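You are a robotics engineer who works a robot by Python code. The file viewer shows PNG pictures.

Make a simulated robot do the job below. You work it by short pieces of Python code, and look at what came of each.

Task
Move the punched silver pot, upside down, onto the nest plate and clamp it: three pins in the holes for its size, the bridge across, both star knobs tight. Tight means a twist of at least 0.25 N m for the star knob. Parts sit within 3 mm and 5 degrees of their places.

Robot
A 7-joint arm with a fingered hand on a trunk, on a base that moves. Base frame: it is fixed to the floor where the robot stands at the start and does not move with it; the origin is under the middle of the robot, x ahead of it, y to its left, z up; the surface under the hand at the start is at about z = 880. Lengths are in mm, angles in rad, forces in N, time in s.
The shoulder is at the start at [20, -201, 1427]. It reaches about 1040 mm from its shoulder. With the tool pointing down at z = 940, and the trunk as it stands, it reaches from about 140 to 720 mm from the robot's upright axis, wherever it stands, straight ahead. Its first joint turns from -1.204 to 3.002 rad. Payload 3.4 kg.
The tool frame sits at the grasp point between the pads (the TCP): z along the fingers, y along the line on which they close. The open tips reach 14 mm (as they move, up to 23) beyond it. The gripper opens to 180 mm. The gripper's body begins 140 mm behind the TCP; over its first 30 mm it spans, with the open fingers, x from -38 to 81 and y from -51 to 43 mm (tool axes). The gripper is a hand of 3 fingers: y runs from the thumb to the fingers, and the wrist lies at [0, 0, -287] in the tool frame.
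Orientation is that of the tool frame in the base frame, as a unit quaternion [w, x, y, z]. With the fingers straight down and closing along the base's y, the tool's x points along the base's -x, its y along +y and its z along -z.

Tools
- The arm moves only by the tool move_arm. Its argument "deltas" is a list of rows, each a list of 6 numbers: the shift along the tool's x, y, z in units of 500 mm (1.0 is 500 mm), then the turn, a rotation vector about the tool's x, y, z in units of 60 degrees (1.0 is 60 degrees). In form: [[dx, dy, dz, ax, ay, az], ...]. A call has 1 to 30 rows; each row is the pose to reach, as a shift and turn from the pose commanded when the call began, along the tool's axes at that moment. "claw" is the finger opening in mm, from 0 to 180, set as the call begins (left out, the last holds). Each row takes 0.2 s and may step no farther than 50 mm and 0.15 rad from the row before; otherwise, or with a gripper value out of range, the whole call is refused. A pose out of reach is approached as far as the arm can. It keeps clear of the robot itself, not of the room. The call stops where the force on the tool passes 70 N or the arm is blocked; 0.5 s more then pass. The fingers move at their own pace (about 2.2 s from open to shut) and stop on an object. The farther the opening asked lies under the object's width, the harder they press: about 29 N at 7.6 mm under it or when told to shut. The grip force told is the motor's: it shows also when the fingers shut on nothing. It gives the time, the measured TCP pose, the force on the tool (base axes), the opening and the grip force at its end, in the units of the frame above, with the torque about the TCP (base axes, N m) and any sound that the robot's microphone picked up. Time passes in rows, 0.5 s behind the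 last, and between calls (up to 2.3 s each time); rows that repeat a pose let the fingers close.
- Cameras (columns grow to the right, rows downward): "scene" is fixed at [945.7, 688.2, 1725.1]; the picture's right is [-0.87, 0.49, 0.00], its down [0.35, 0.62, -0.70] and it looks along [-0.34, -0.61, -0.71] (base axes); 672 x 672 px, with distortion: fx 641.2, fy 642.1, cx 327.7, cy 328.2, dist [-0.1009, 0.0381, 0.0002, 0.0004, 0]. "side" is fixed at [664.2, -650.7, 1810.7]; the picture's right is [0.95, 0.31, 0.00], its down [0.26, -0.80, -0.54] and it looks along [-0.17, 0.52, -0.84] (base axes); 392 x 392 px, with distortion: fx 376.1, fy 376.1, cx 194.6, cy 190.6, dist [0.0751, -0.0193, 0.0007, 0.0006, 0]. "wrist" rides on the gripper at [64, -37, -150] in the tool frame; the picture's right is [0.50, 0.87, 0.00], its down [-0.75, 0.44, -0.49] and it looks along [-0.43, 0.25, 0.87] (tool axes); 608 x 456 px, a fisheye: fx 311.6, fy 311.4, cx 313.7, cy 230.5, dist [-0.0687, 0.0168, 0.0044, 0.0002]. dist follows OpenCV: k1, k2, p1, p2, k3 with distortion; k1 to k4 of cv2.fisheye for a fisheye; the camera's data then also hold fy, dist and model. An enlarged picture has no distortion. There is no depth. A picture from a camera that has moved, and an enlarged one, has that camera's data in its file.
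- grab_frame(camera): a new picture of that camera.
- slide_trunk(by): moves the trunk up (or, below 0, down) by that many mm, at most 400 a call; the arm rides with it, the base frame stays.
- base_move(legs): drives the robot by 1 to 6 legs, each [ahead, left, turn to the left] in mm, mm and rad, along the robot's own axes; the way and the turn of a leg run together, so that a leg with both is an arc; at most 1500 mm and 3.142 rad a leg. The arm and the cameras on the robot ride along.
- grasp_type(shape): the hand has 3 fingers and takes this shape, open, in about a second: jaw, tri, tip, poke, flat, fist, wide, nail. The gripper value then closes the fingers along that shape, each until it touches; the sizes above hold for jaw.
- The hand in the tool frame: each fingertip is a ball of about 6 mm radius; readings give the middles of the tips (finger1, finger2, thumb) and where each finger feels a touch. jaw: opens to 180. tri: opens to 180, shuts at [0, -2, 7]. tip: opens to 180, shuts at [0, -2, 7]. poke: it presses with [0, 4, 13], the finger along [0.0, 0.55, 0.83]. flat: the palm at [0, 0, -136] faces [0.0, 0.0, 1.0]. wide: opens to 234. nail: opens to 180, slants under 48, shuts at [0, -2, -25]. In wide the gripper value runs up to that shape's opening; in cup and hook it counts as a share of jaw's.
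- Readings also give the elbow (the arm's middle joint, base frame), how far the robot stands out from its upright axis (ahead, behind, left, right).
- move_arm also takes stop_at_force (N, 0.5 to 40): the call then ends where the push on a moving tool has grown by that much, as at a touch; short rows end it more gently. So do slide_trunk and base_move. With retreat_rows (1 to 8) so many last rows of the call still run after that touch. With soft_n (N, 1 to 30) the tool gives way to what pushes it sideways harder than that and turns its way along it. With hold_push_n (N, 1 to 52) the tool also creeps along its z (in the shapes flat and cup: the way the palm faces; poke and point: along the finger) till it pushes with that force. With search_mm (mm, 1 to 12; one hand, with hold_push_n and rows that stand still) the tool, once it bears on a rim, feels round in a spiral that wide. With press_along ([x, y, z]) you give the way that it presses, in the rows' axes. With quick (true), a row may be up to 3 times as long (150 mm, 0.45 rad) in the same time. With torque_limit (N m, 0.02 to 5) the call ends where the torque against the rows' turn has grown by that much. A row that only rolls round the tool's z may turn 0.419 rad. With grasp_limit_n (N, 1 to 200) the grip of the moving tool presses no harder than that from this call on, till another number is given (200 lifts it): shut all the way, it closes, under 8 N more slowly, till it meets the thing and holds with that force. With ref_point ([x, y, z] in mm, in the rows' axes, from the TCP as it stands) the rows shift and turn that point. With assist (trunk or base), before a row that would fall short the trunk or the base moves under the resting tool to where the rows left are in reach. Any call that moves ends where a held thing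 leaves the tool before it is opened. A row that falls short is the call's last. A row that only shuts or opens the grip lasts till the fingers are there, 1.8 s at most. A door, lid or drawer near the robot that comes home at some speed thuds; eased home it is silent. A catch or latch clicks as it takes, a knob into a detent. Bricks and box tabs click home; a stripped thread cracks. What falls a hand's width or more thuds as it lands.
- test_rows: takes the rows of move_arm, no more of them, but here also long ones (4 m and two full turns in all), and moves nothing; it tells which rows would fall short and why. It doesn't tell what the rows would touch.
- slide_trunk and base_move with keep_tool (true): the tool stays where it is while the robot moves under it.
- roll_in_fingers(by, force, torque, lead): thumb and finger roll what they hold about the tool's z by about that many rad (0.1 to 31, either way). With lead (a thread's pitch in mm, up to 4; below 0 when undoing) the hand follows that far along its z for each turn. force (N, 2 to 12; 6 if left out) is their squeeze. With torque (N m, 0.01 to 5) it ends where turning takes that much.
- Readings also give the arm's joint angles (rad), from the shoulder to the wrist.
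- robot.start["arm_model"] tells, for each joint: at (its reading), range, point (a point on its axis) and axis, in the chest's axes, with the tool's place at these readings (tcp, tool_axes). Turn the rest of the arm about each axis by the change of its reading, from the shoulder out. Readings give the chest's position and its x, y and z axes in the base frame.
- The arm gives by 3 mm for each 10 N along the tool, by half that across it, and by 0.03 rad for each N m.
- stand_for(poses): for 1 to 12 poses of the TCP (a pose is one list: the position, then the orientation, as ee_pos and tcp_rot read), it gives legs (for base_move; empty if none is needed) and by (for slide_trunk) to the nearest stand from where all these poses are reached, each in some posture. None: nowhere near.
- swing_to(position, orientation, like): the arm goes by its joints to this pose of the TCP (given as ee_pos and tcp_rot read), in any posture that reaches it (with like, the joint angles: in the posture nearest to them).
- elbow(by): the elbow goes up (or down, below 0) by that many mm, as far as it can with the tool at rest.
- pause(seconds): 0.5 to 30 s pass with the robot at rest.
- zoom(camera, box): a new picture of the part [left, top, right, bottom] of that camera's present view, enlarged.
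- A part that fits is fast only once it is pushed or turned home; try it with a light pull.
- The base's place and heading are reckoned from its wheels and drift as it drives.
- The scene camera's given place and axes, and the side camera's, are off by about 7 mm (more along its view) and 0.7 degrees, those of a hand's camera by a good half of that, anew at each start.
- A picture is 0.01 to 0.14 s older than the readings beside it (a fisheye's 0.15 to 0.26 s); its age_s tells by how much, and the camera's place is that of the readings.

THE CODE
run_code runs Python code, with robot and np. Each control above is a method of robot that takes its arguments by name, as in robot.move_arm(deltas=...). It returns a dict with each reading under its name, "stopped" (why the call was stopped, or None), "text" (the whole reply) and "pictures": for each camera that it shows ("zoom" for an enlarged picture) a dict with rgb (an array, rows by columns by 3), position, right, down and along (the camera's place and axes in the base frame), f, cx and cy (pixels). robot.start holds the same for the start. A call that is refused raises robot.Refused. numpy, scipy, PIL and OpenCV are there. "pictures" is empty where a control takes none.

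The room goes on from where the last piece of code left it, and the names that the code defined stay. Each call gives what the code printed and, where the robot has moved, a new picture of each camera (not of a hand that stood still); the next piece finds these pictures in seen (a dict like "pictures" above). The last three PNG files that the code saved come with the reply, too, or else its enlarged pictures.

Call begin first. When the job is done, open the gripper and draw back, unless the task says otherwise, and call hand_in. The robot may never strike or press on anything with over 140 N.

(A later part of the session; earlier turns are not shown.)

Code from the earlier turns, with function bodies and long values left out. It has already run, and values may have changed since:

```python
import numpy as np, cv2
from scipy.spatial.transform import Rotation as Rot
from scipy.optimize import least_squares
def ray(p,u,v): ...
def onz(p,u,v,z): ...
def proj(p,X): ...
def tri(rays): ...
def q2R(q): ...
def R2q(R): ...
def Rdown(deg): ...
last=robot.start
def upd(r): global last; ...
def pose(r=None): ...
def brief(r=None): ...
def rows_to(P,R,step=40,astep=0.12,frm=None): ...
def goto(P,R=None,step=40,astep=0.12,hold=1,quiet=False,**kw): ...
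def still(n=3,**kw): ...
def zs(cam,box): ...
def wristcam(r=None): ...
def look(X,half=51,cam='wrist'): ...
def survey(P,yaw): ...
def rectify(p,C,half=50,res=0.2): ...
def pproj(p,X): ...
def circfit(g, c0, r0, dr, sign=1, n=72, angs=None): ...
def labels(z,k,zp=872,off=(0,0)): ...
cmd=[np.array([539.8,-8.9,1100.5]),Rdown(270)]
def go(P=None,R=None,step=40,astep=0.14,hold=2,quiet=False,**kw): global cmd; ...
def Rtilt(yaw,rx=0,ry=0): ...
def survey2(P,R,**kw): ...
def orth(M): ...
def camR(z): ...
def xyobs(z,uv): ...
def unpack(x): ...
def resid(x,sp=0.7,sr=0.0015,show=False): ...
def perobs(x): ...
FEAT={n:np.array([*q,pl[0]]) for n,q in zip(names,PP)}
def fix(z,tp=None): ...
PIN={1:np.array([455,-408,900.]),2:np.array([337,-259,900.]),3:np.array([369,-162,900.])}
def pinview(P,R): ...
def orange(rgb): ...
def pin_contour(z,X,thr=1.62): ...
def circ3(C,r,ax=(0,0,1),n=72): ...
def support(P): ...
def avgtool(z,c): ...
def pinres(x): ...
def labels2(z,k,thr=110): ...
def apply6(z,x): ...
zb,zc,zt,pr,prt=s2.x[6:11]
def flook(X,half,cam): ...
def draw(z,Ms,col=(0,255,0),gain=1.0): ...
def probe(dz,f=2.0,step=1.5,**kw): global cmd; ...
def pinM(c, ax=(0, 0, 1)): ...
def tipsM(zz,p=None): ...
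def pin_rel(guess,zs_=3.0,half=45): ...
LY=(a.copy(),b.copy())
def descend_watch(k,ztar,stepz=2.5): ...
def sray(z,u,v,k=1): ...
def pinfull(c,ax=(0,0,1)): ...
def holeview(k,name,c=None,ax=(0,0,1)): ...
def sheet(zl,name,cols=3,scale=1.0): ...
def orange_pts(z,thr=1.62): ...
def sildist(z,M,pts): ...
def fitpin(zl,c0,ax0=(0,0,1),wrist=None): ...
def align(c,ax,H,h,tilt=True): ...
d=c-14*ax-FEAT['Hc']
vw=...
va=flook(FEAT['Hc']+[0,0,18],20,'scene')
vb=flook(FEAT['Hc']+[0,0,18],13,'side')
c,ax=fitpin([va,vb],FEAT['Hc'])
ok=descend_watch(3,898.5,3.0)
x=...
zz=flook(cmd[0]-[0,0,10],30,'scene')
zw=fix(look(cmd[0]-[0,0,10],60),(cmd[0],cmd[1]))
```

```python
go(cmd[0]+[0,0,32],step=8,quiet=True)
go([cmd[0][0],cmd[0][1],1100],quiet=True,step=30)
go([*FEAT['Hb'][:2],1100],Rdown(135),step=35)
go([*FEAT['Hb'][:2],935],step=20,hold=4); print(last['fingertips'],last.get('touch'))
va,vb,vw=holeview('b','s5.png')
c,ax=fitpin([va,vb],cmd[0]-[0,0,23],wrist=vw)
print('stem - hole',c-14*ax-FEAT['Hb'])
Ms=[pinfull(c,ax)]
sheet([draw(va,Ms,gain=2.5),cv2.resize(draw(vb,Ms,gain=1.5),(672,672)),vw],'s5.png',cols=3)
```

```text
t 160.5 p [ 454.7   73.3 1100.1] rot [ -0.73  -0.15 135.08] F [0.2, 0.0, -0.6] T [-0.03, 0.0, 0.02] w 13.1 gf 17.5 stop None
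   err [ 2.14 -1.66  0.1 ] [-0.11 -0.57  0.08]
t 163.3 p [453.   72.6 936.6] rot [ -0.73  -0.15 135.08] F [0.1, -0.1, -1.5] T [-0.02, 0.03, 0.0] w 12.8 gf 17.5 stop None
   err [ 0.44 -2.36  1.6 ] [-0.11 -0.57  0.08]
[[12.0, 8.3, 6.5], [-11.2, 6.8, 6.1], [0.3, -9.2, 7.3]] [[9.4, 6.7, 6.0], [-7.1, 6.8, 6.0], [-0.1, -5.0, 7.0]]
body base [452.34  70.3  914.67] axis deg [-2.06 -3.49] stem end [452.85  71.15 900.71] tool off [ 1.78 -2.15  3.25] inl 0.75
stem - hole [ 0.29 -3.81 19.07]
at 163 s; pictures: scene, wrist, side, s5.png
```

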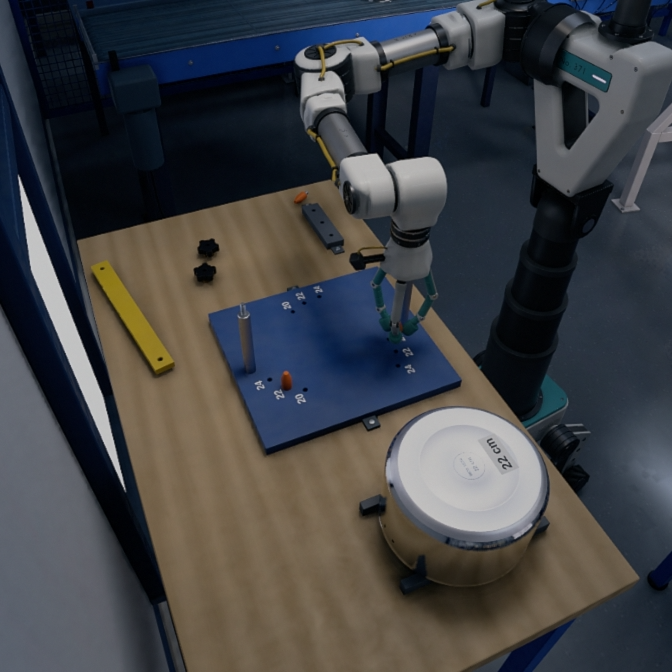

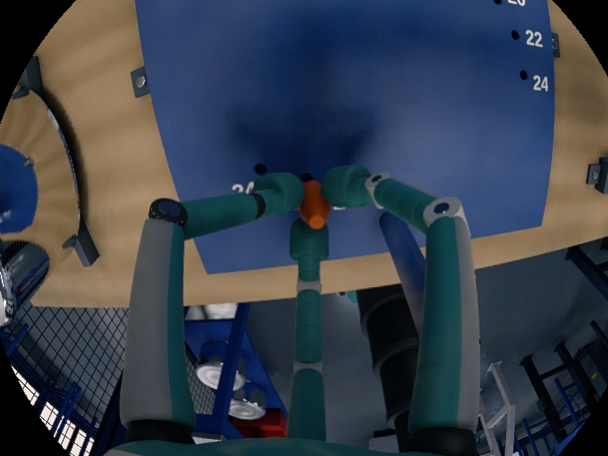

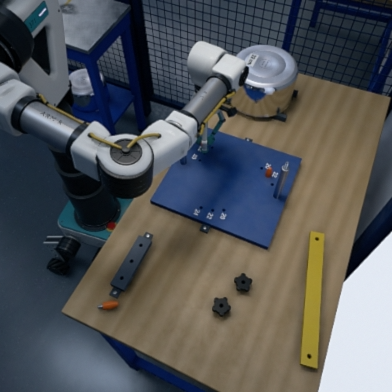

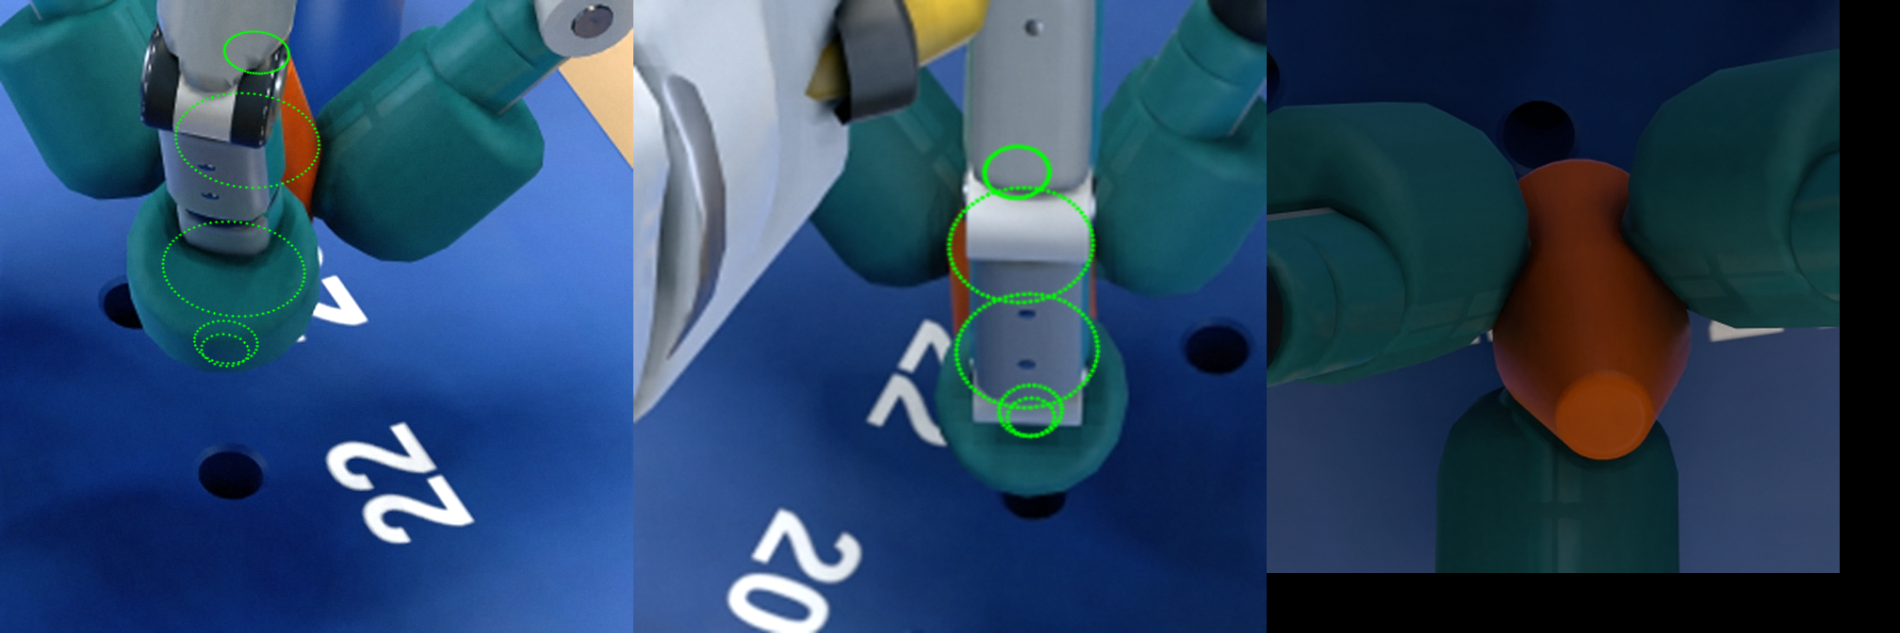

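```python
align(c,ax,FEAT['Hb'],14)
P=np.array([*FEAT['Hb'][:2],0]); Rz=Rot.from_euler('z',-24,degrees=True).as_matrix()
go(P+Rz@(cmd[0]-P),Rz@cmd[1],astep=0.08,hold=3)
va,vb,vw=holeview('b','s5.png')
c,ax=fitpin([va,vb],FEAT['Hb']+[0,0,28],wrist=vw)
print('stem - hole',c-14*ax-FEAT['Hb'])
Ms=[pinfull(c,ax)]
sheet([draw(va,Ms,gain=2.5),cv2.resize(draw(vb,Ms,gain=1.5),(672,672)),vw],'s5.png',cols=3)
```

```text
t 165.3 p [455.2  79.5 929.6] rot [  0.29   4.97 135.01] F [-0.4, -0.2, -0.2] T [-0.02, 0.0, 0.01] w 12.3 gf 18.2 stop None
   err [ 1.7  -1.36 -0.02] [-0.02 -0.36  0.09]
t 167.8 p [457.4  79.2 928.4] rot [  1.35   4.58 111.07] F [1.2, 0.1, -0.4] T [0.03, 0.03, 0.01] w 13.3 gf 18.1 stop None
   err [ 1.58 -0.76 -1.22] [-0.21 -0.15  0.13]
body base [453.    76.22 907.48] axis deg [1.42 1.58] stem end [452.65  75.83 893.49] tool off [ 1.18 -0.86  1.06] inl 0.91
stem - hole [ 0.09  0.87 11.86]
at 168 s; pictures: scene, wrist, side, s5.png
```

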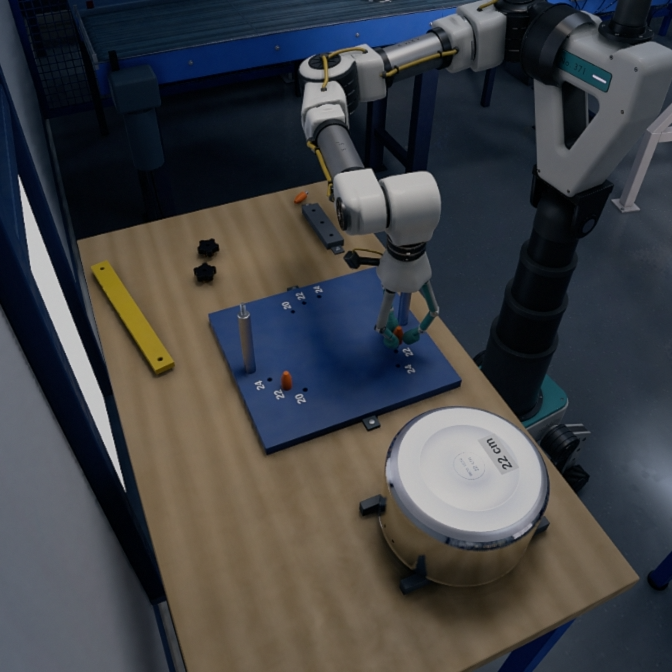

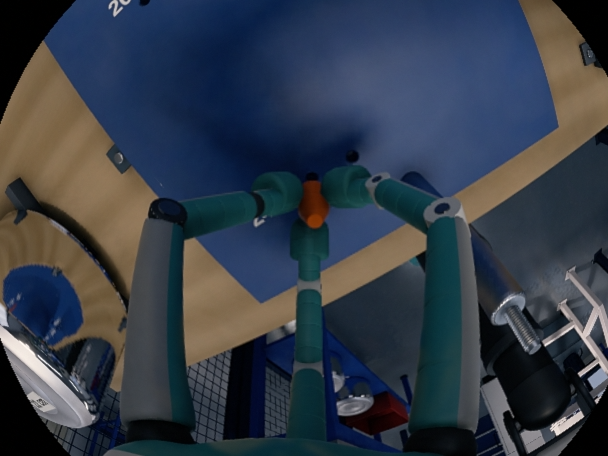

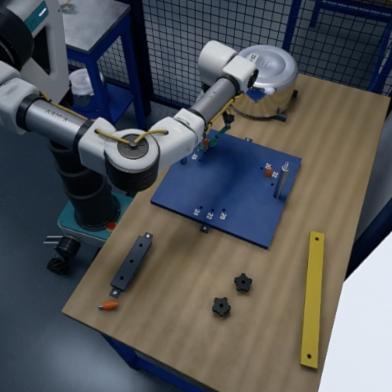

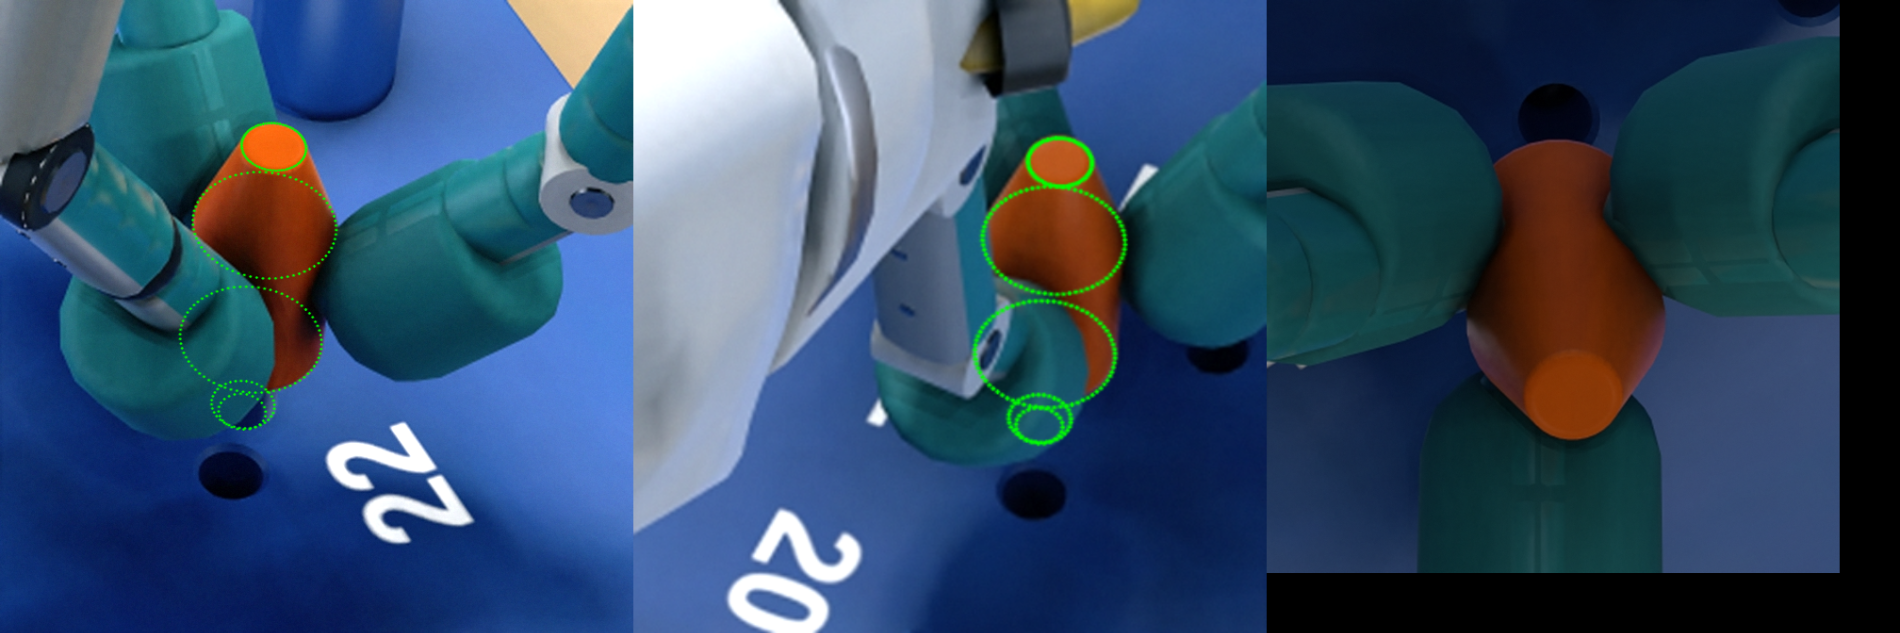

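```python
for it in range(3):
    align(c,ax,FEAT['Hb'],2.5)
    va,vb,vw=holeview('b','s5.png')
    c,ax=fitpin([va,vb],FEAT['Hb']+[0,0,16.5],wrist=vw); d=c-14*ax-FEAT['Hb']; print('stem - hole',d)
    if np.linalg.norm(d[:2])<0.8 and np.degrees(np.linalg.norm(ax[:2]))<1.5: break
if np.linalg.norm(d[:2])<1.0:
    r=probe(-(d[2]+14+3),6.0,1.0); print(r.get('touch'))
    va,vb,vw=holeview('b','s5.png',c=FEAT['Hb'])
    c,ax=fitpin([va,vb],FEAT['Hb']+[0,0,1],wrist=vw); print('base - hole',c-FEAT['Hb'])
```

```text
t 169.8 p [455.2  76.1 921.2] rot [  1.21   2.02 111.08] F [0.3, 0.0, -0.5] T [-0.02, -0.03, 0.0] w 12.6 gf 18.2 stop None
   err [ 0.37 -2.    0.77] [-0.06 -0.06  0.08]
body base [452.23  74.1  898.49] axis deg [-0.07 -0.17] stem end [452.24  74.15 884.49] tool off [ 1.   -1.53  1.01] inl 0.89
stem - hole [-0.32 -0.82  2.85]
t 171.3 p [456.   77.2 918.6] rot [  1.21   2.02 111.08] F [-0.6, 0.1, -0.6] T [0.01, -0.01, 0.0] w 13.1 gf 18.0 stop None
   err [ 0.81 -1.82 -1.47] [ 0.12 -0.13  0.08]
body base [451.55  75.33 898.02] axis deg [0.13 0.65] stem end [451.52  75.17 884.03] tool off [ 0.56 -1.36  2.01] inl 0.9
stem - hole [-1.04  0.21  2.39]
t 172.7 p [457.7  76.5 920.3] rot [  1.35   1.35 111.18] F [0.3, 0.3, -0.5] T [-0.02, 0.0, 0.01] w 12.8 gf 18.0 stop None
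   err [ 1.55 -1.91  0.08] [ 0.01 -0.23  0.17]
body base [452.6   74.99 897.95] axis deg [ 0.24 -0.29] stem end [452.54  75.06 883.96] tool off [ 0.45 -1.14  0.86] inl 0.9
stem - hole [-0.02  0.09  2.32]
t 177.4 p [457.6  78.  902.8] rot [  1.35   1.35 111.18] F [-1.4, 0.9, 2.3] T [0.01, 0.04, 0.0] w 12.9 gf 18.0 stop None
[[10.5, 7.1, 5.2], [-6.6, 7.6, 5.3], [0.8, -4.6, 6.6]]
body base [452.55  74.87 880.92] axis deg [ 0.95 -0.02] stem end [452.31  74.88 866.93] tool off [ 0.51 -0.67  2.07] inl 0.87
base - hole [-0.01 -0.09 -0.71]
at 177 s; pictures: scene, wrist, side, s5.png
```

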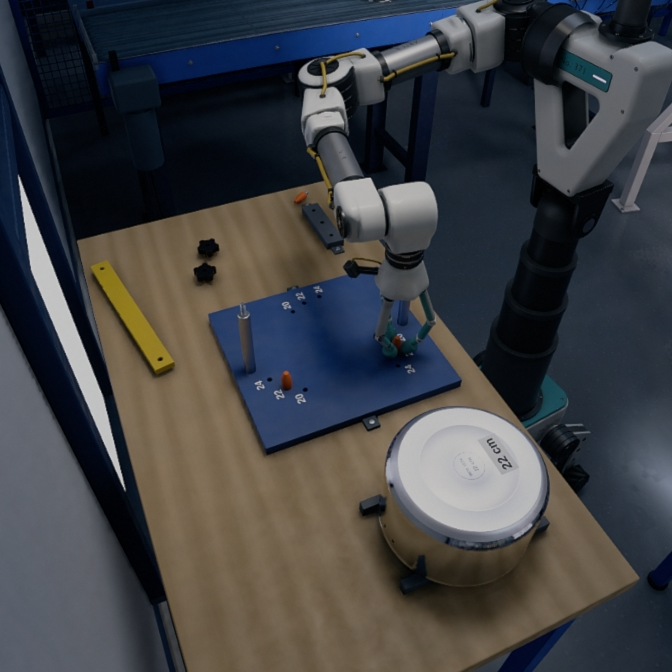

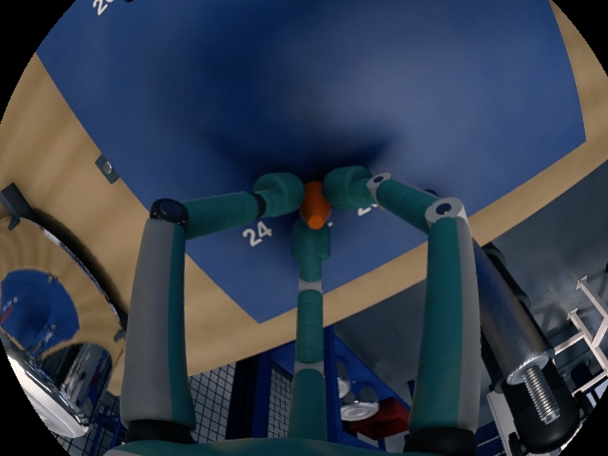

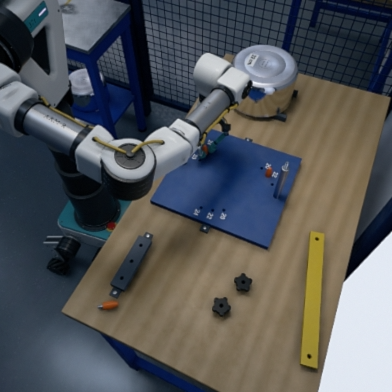

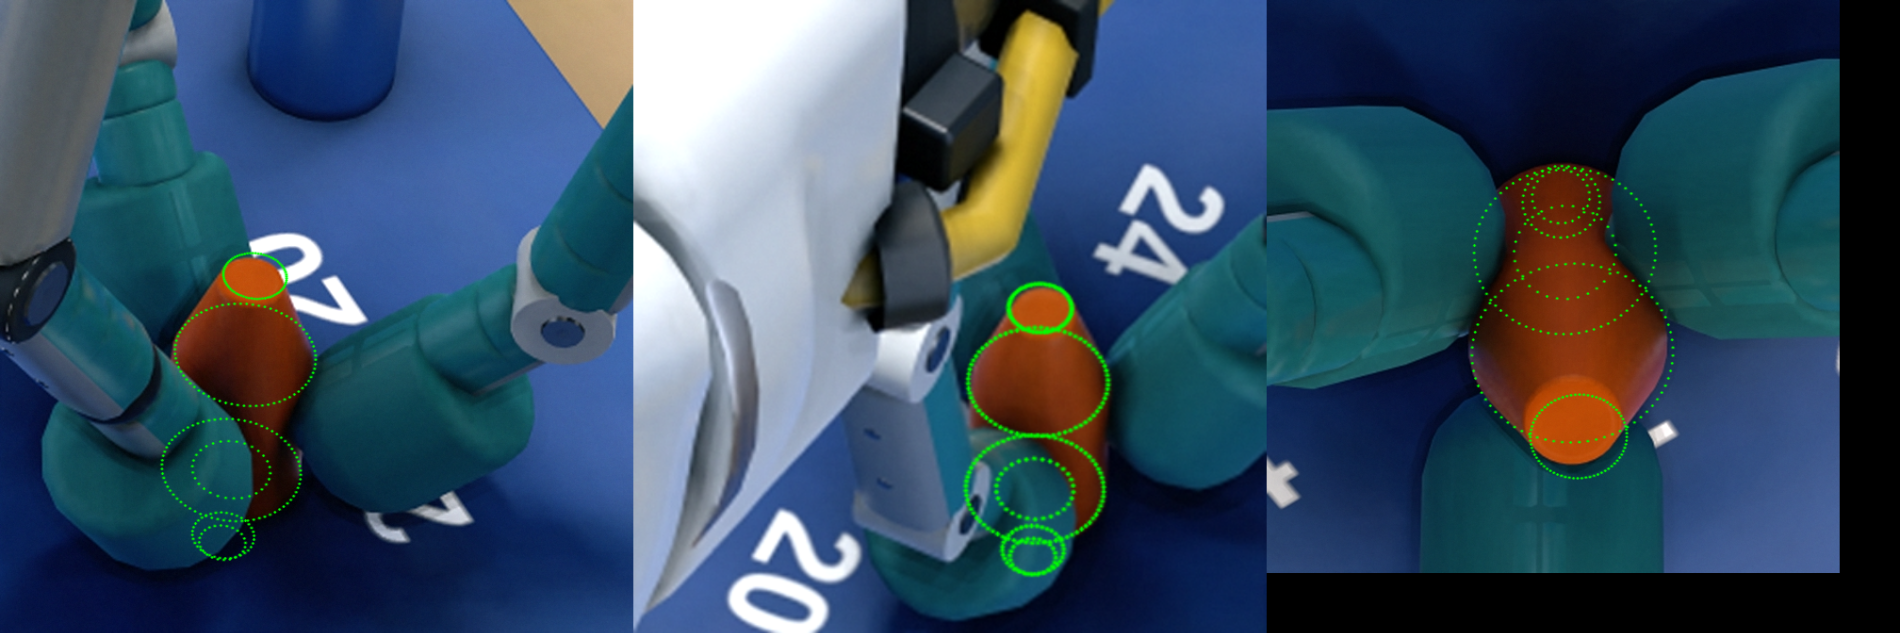

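```python
go(cmd[0]-[0,0,2.5],step=1,hold=3)
go(cmd[0]+[0,0,3],step=1,hold=1,quiet=True)
r=still(3,claw=38); brief()
go(cmd[0]+[0,0,48],step=8,quiet=True)
go([cmd[0][0],cmd[0][1],1100],step=30,quiet=True)
go([450,-200,1100],Rdown(60),quiet=True,claw=100)
va=flook(FEAT['Hb']+[0,0,18],20,'scene')
go([400,-420,1100],Rdown(0),quiet=True)
go([410,-420,990],Rdown(0),hold=3); print(last['joint angles'])
cl=(LY[0]+LY[1])/2
zs_=flook(cl,22,'scene'); zd_=flook(cl,16,'side'); zw_=fix(look(cl,45),(cmd[0],cmd[1]))
dl=(LY[0]-LY[1])/np.linalg.norm(LY[0]-LY[1])
def circ3(C,r,ax=(0,0,1),n=72):
    ax=np.array(ax,float); ax/=np.linalg.norm(ax); a=np.cross(ax,[0,1,0.] if abs(ax[1])<0.9 else [1.,0,0]); a/=np.linalg.norm(a); b=np.cross(ax,a)
    t=np.linspace(0,2*np.pi,n,endpoint=False); return np.array(C)+r*(np.outer(np.cos(t),a)+np.outer(np.sin(t),b))
lc,lax=fitpin([zs_,zd_],LY[0]-36*dl,dl,wrist=zw_); print(lc,lax)
Ms=[pinfull(lc,lax)]
sheet([draw(va,[pinM(FEAT['Hb'])],gain=2),draw(zs_,Ms,gain=2),cv2.resize(draw(zd_,Ms),(672,672)),zw_],'s5.png',cols=2)
```

```text
t 179.2 p [457.5  78.  902.4] rot [  1.35   1.35 111.18] F [-1.3, -0.6, 7.5] T [-0.02, 0.05, 0.0] w 13.9 gf 18.7 stop None
   err [ 1.35 -0.41  4.  ] [ 0.01 -0.23  0.17]
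t 182.2 p [457.2  76.6 901.3] rot [  1.35   1.35 111.18] F [0.1, -0.2, -0.7] T [0.0, -0.03, 0.01] w 39.3 gf 0.0 stop None
t 191.7 p [ 409.6 -418.   991.8] rot [-0.34 -0.34 -0.11] F [-0.8, 0.2, 0.3] T [-0.01, 0.01, 0.05] w 99.1 gf 0.1 stop None
   err [-0.4  2.   1.8] [-0.34 -0.34 -0.11]
[1.388, 1.47, -1.41, 1.874, -1.613, 1.541, 1.976]
body base [ 357.28 -454.95  870.55] axis deg [50.9 26.3] stem end [ 344.85 -461.38  870.57] tool off [0.87 1.96 3.53] inl 0.95
[ 357.28 -454.95  870.55] [ 0.89  0.46 -0.  ]
at 192 s; pictures: scene, wrist, side, s5.png
```

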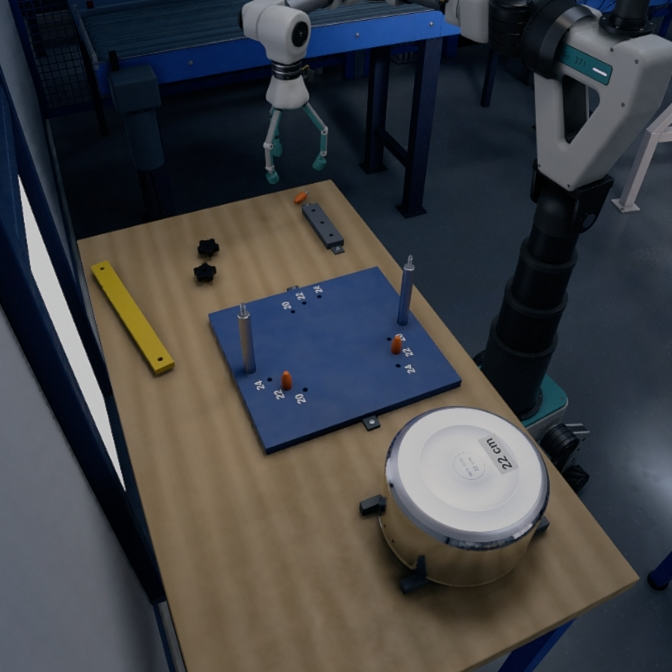

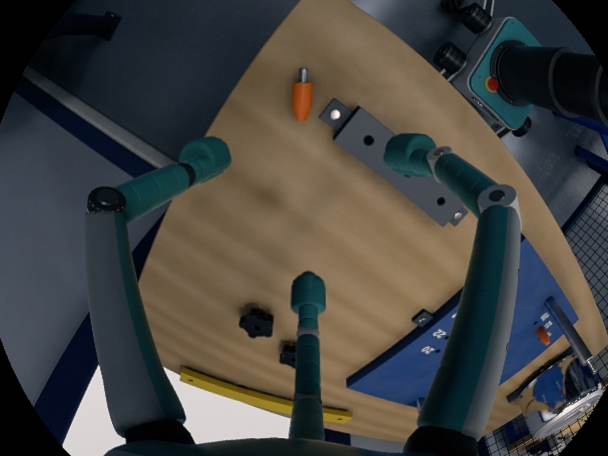

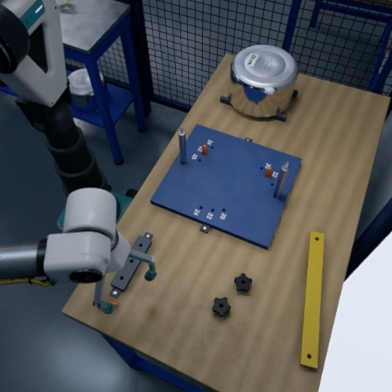

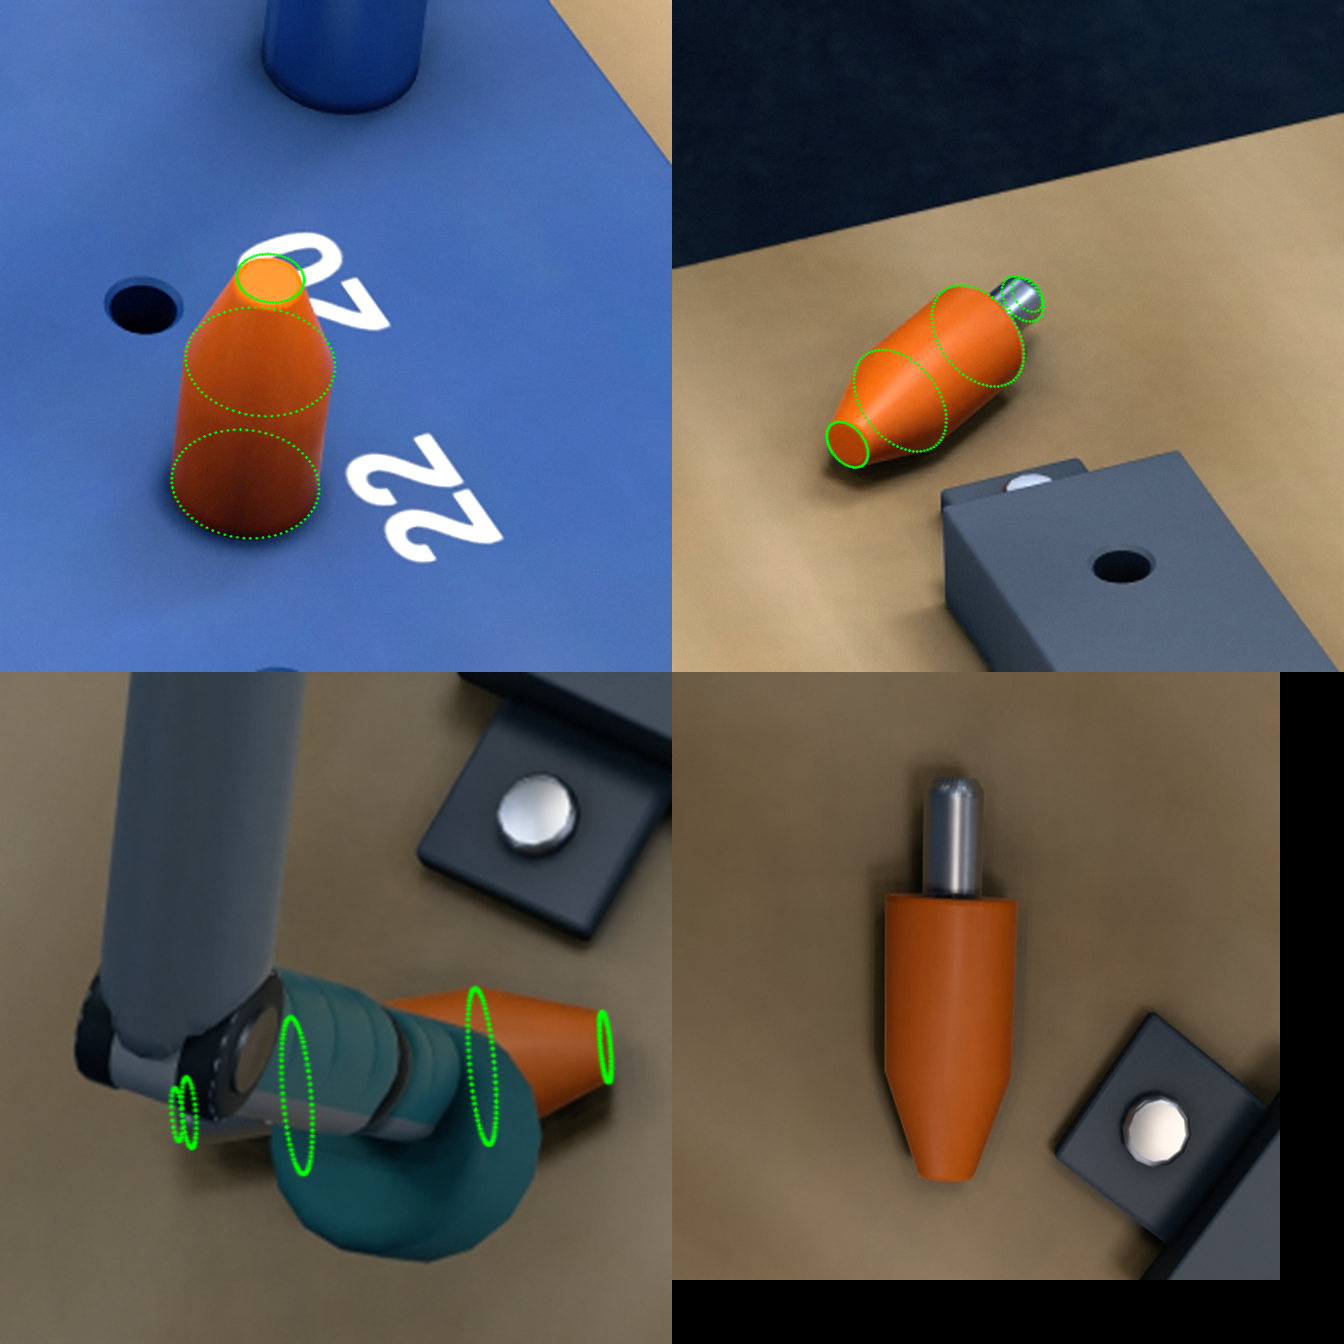

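```python
cmd[0]=cmd[0]+[0.5,1.5,1.5]
go([530,-300,990],Rdown(90),claw=30,quiet=True)
go([530,-300,905],Rtilt(90,0,-45),step=15,astep=0.1,hold=3); print(last['joint angles'],last['fingertips'])
r=probe(-30,2.0,1.0); print(r['fingertips'],r.get('touch'))
p,R=pose(); print(np.array(r['fingertips'])@R.T+p)
a=flook([520,-300,880],40,'scene'); b=flook([520,-300,880],26,'side')
sheet([draw(a,tipsM(a,p),gain=2),cv2.resize(draw(b,tipsM(b,p),gain=1.5),(672,672))],'s5.png',cols=2)
```

```text
t 197.0 p [ 531.8 -303.7  905.8] rot [-35.5  -35.24  84.78] F [-0.3, -1.3, -0.4] T [-0.01, 0.0, 0.01] w 30.2 gf 0.2 stop None
   err [ 1.8 -3.7  0.8] [-0.12 -0.26 -0.14]
[1.178, 1.337, -1.552, 2.208, -2.646, 0.939, 1.25] [[17.9, 11.0, 6.5], [-18.2, 9.8, 6.9], [0.2, -22.1, 7.2]]
t 203.2 p [ 530.4 -303.9  879.7] rot [-35.49 -35.1   84.89] F [0.2, -0.1, 2.7] T [0.02, -0.01, 0.04] w 29.6 gf 0.1 stop stopped in row 28: the force on the tool changed by as much as was asked; the commanded pose now lies on the row's line, as far along as the tool got
[[17.9, 10.0, 6.7], [-18.9, 10.3, 7.2], [0.2, -22.1, 7.2]] [[16.2, 13.7, 14.4], [-17.0, 13.3, 16.0], None]
[[ 528.07 -321.84  867.96]
 [ 528.27 -285.05  867.25]
 [ 551.09 -304.09  890.29]]
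at 203 s; pictures: scene, wrist, side, s5.png
```

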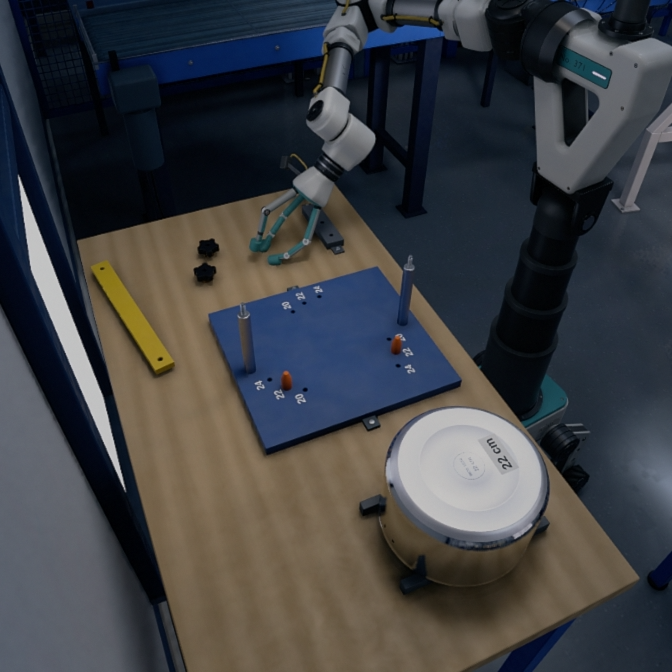

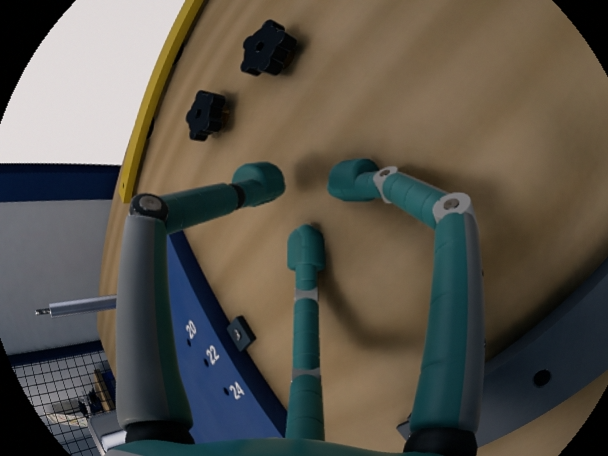

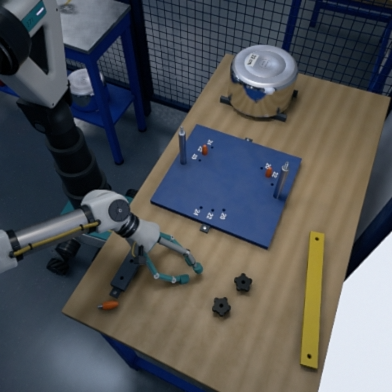

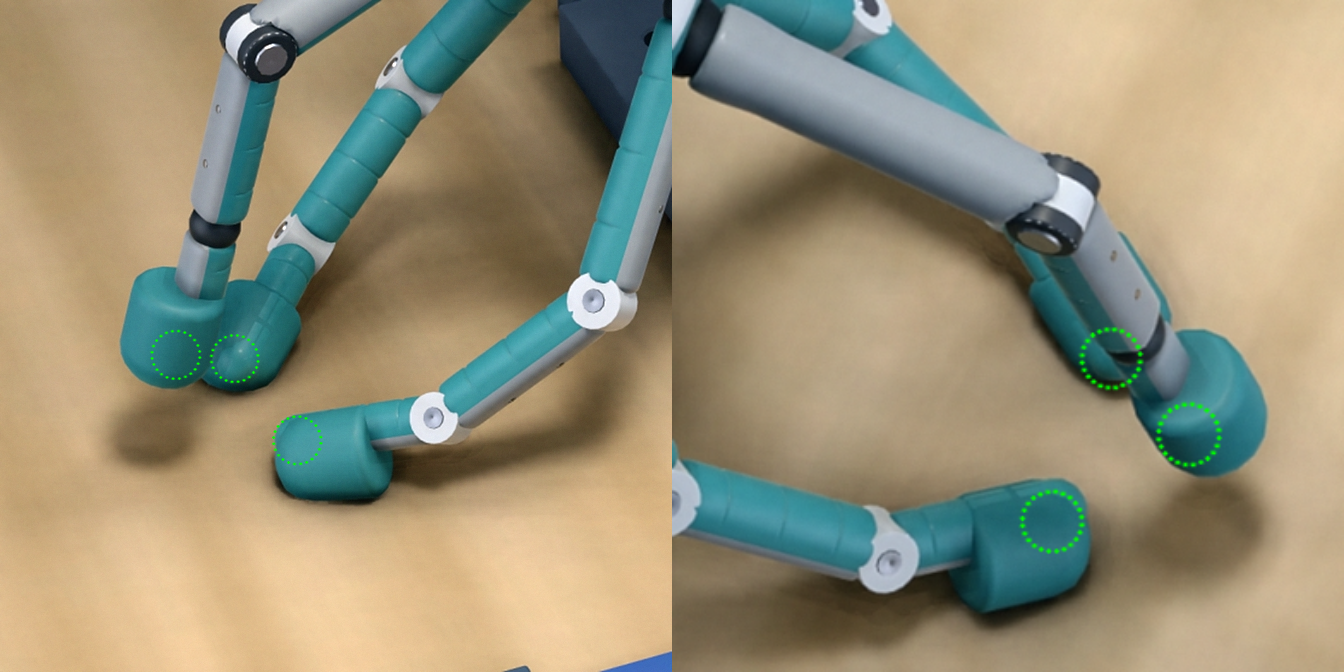

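```python
go(cmd[0]+[0,0,40],step=10,quiet=True,hold=0)
go([500,-330,980],Rdown(117.3),step=20,astep=0.12,quiet=True,claw=33)
G=lc+26*lax
go([G[0],G[1],960],quiet=True,step=30)
go([G[0],G[1],915],step=15,hold=3); print(last['joint angles'])
def lying_rel(c0,ax0,half=60):
    z_=fix(look(c0+12*ax0,half),(cmd[0],cmd[1])); pts=orange_pts(z_); k=z_['f']/np.linalg.norm(z_['position']-c0)
    def mk(x): return x[:3],np.array([np.cos(x[3]),np.sin(x[3]),0])
    x=np.r_[c0,np.arctan2(ax0[1],ax0[0])]
    for fs_ in (10,3,1): x=least_squares(lambda x:np.r_[sildist(z_,pinM(*mk(x)),pts)/k/0.3,(x[2]-c0[2])/0.3],x,loss='cauchy',f_scale=fs_,x_scale=[1,1,1,.03]).x
    c,a=mk(x); print('lying (cmd frame)',c,np.degrees(x[3]),'vs guess',c-c0); return c,a,z_
c1,a1,z_=lying_rel(lc,lax)
a=flook(G+[0,0,20],32,'scene')
sheet([draw(z_,[pinfull(c1,a1)]),draw(a,tipsM(a),gain=2)],'s5.png',cols=2)
```

```text
t 209.8 p [ 380.7 -445.2  915. ] rot [ -0.41   0.14 117.33] F [0.6, -0.4, -0.2] T [-0.01, 0.0, 0.01] w 32.8 gf 0.1 stop None
   err [ 0.32 -2.18  0.  ] [-0.28 -0.23  0.03]
[1.304, 1.55, -1.531, 1.88, -1.663, 1.346, -0.136]
lying (cmd frame) [ 357.6  -453.63  869.58] 27.26161202787879 vs guess [ 0.31  1.32 -0.97]
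at 210 s; pictures: scene, wrist, side, s5.png
```

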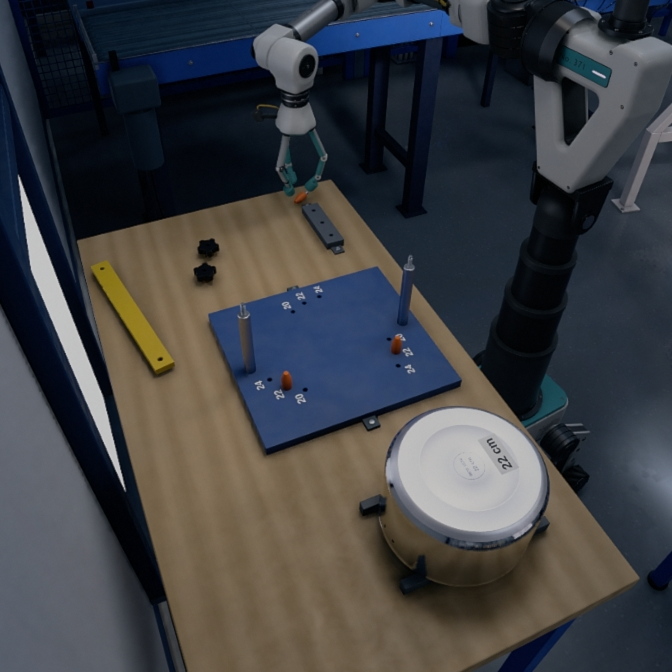

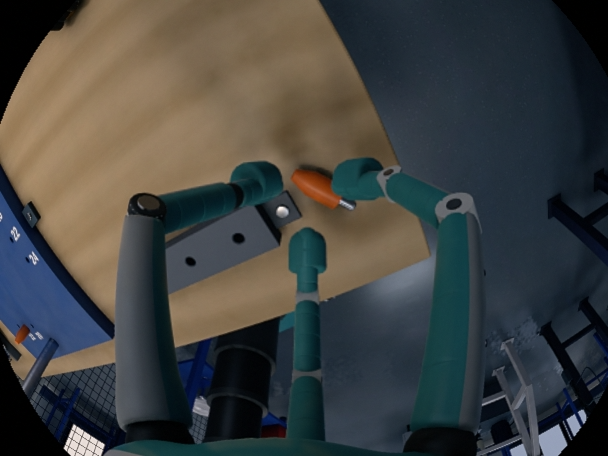

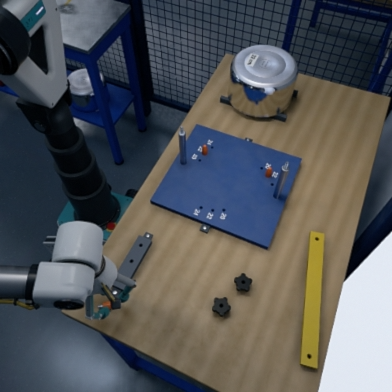

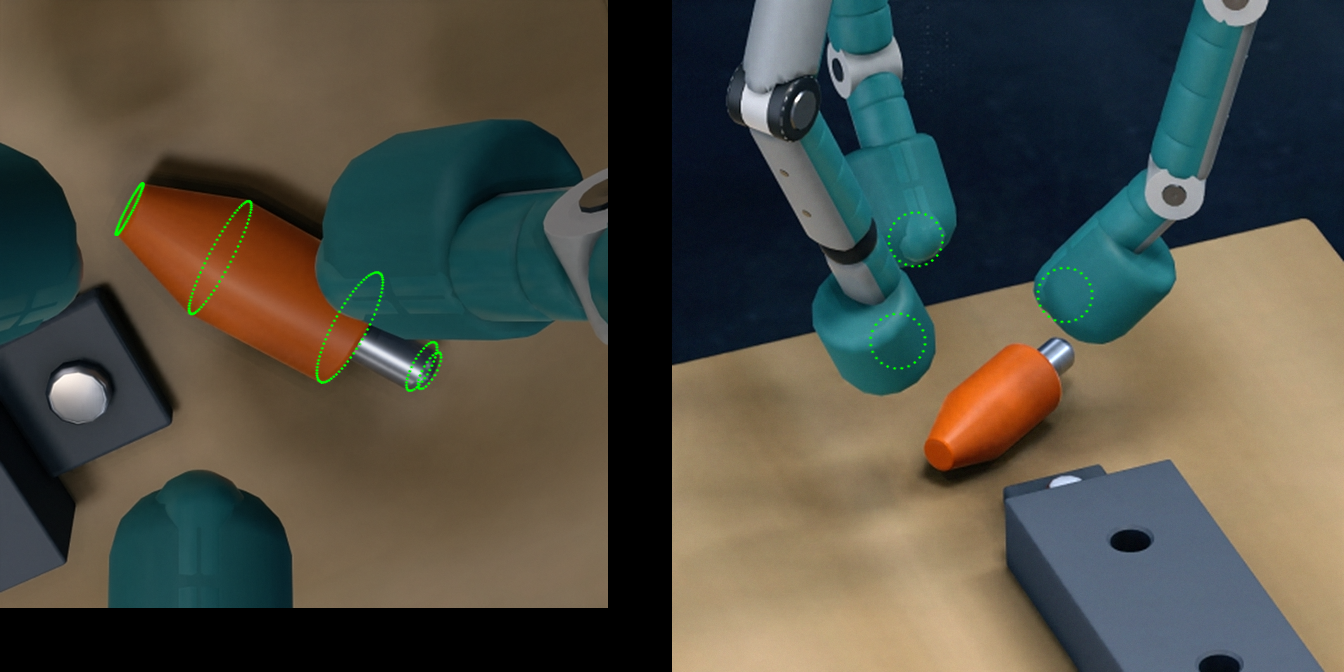

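```python
G=c1+26*a1
go([G[0],G[1],897],step=6,hold=2)
c1,a1,z_=lying_rel(c1,a1); G=c1+26*a1
go([G[0],G[1],895],step=6,hold=1,quiet=True)
r=probe(c1[2]+7-895,2.0,1.5); print(r.get('touch'),r['fingertips'])
c2,a2,z_=lying_rel(c1,a1); print('in tool',cmd[1].T@(c2-cmd[0]),cmd[1].T@a2)
a=flook(G+[0,0,5],28,'scene')
sheet([draw(z_,[pinfull(c2,a2)]+tipsM(z_)),draw(a,tipsM(a),gain=2)],'s5.png',cols=2)
```

```text
t 211.1 p [ 381.6 -444.   896.5] rot [ -0.41   0.14 117.33] F [-0.1, -0.2, 0.1] T [0.02, 0.03, -0.02] w 32.8 gf 0.1 stop None
   err [ 0.89 -2.28 -0.5 ] [-0.28 -0.23  0.03]
lying (cmd frame) [ 357.08 -453.48  868.36] 27.181359196635288 vs guess [-0.51  0.15 -1.22]
t 215.2 p [ 381.  -444.7  875.9] rot [ -0.41   0.14 117.33] F [-0.1, -0.3, 0.0] T [-0.02, 0.04, 0.03] w 32.8 gf 0.0 stop None
[None, [-27.2, 11.0, 10.1], None] [[19.8, 11.4, 7.0], [-20.6, 11.5, 6.9], [0.0, -23.3, 7.3]]
lying (cmd frame) [ 356.8  -453.78  868.01] 27.090506097547106 vs guess [-0.28 -0.3  -0.35]
in tool [ 0.08 26.39  7.35] [ 0. -1.  0.]
at 215 s; pictures: scene, wrist, side, s5.png
```

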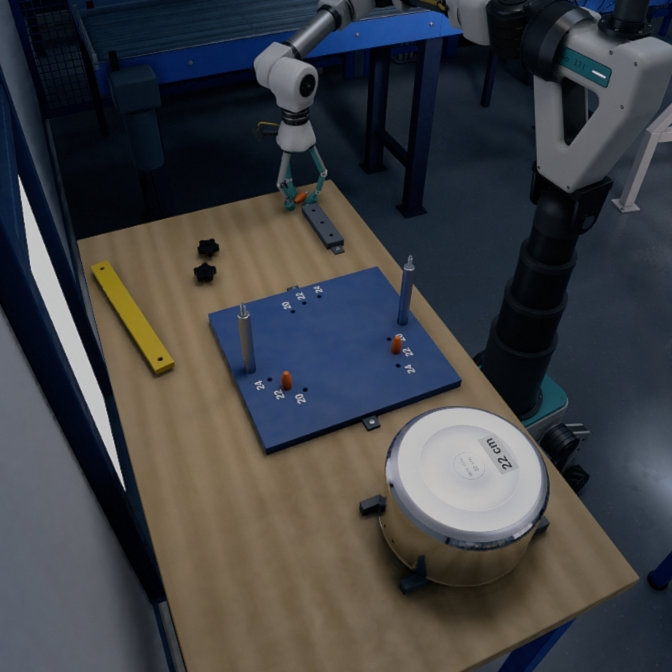

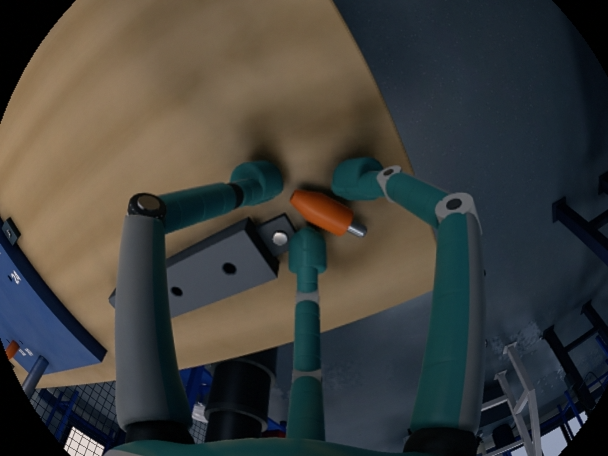

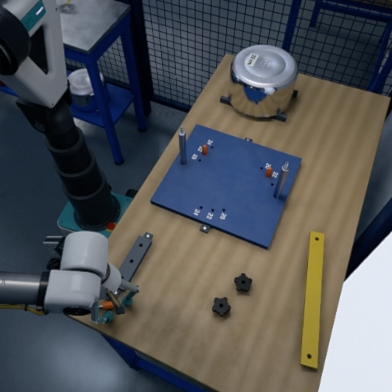

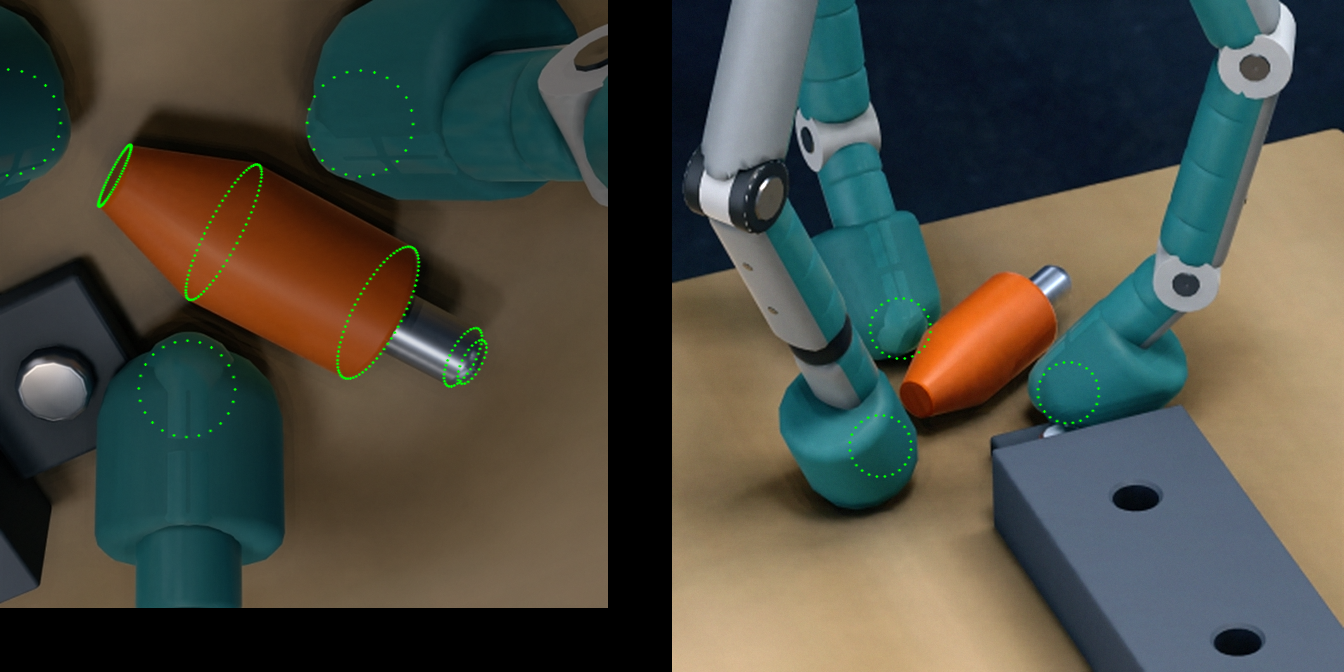

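```python
r=still(2,claw=26); print(r['fingertips'],r.get('touch'))
r=still(5,claw=0,grasp_limit_n=6); brief(); print(r['fingertips'],r.get('touch'))
if r.get('touch') and all(t is not None for t in r['touch']) and r['gripper_width']>10:
    go(cmd[0]+[0,0,10],step=4,hold=1); print(last['fingertips'],last.get('touch'))
a=flook(cmd[0],28,'scene'); w_=fix(look(cmd[0]-[8,4,7],60),(cmd[0],cmd[1]))
sheet([w_,draw(a,[],gain=2)],'s5.png',cols=2)
```

```text
[[16.7, 10.1, 7.0], [-17.0, 10.1, 6.6], [0.0, -21.2, 8.2]] [None, None, [-1.7, -21.7, 14.9]]
t 217.8 p [ 381.1 -444.7  875.6] rot [ -0.41   0.14 117.33] F [-0.3, 0.0, -0.2] T [0.0, -0.01, -0.02] w 18.4 gf 6.2 stop None
[[13.3, 6.3, 7.4], [-13.6, 7.8, 6.9], [0.5, -13.1, 6.1]] [[8.5, 7.4, 6.7], [-9.2, 7.7, 6.7], [-0.3, -9.0, 6.3]]
t 218.8 p [ 380.6 -444.4  885.2] rot [ -0.41   0.14 117.33] F [0.8, 0.1, -0.7] T [-0.01, -0.03, -0.05] w 18.3 gf 6.0 stop None
   err [ 0.39 -2.8  -0.16] [-0.28 -0.23  0.03]
[[13.3, 6.3, 7.4], [-13.6, 7.8, 6.9], [0.5, -13.1, 6.1]] [[8.6, 7.1, 7.2], [-9.4, 7.5, 8.3], [-0.1, -7.8, 5.6]]
at 219 s; pictures: scene, wrist, side, s5.png
```

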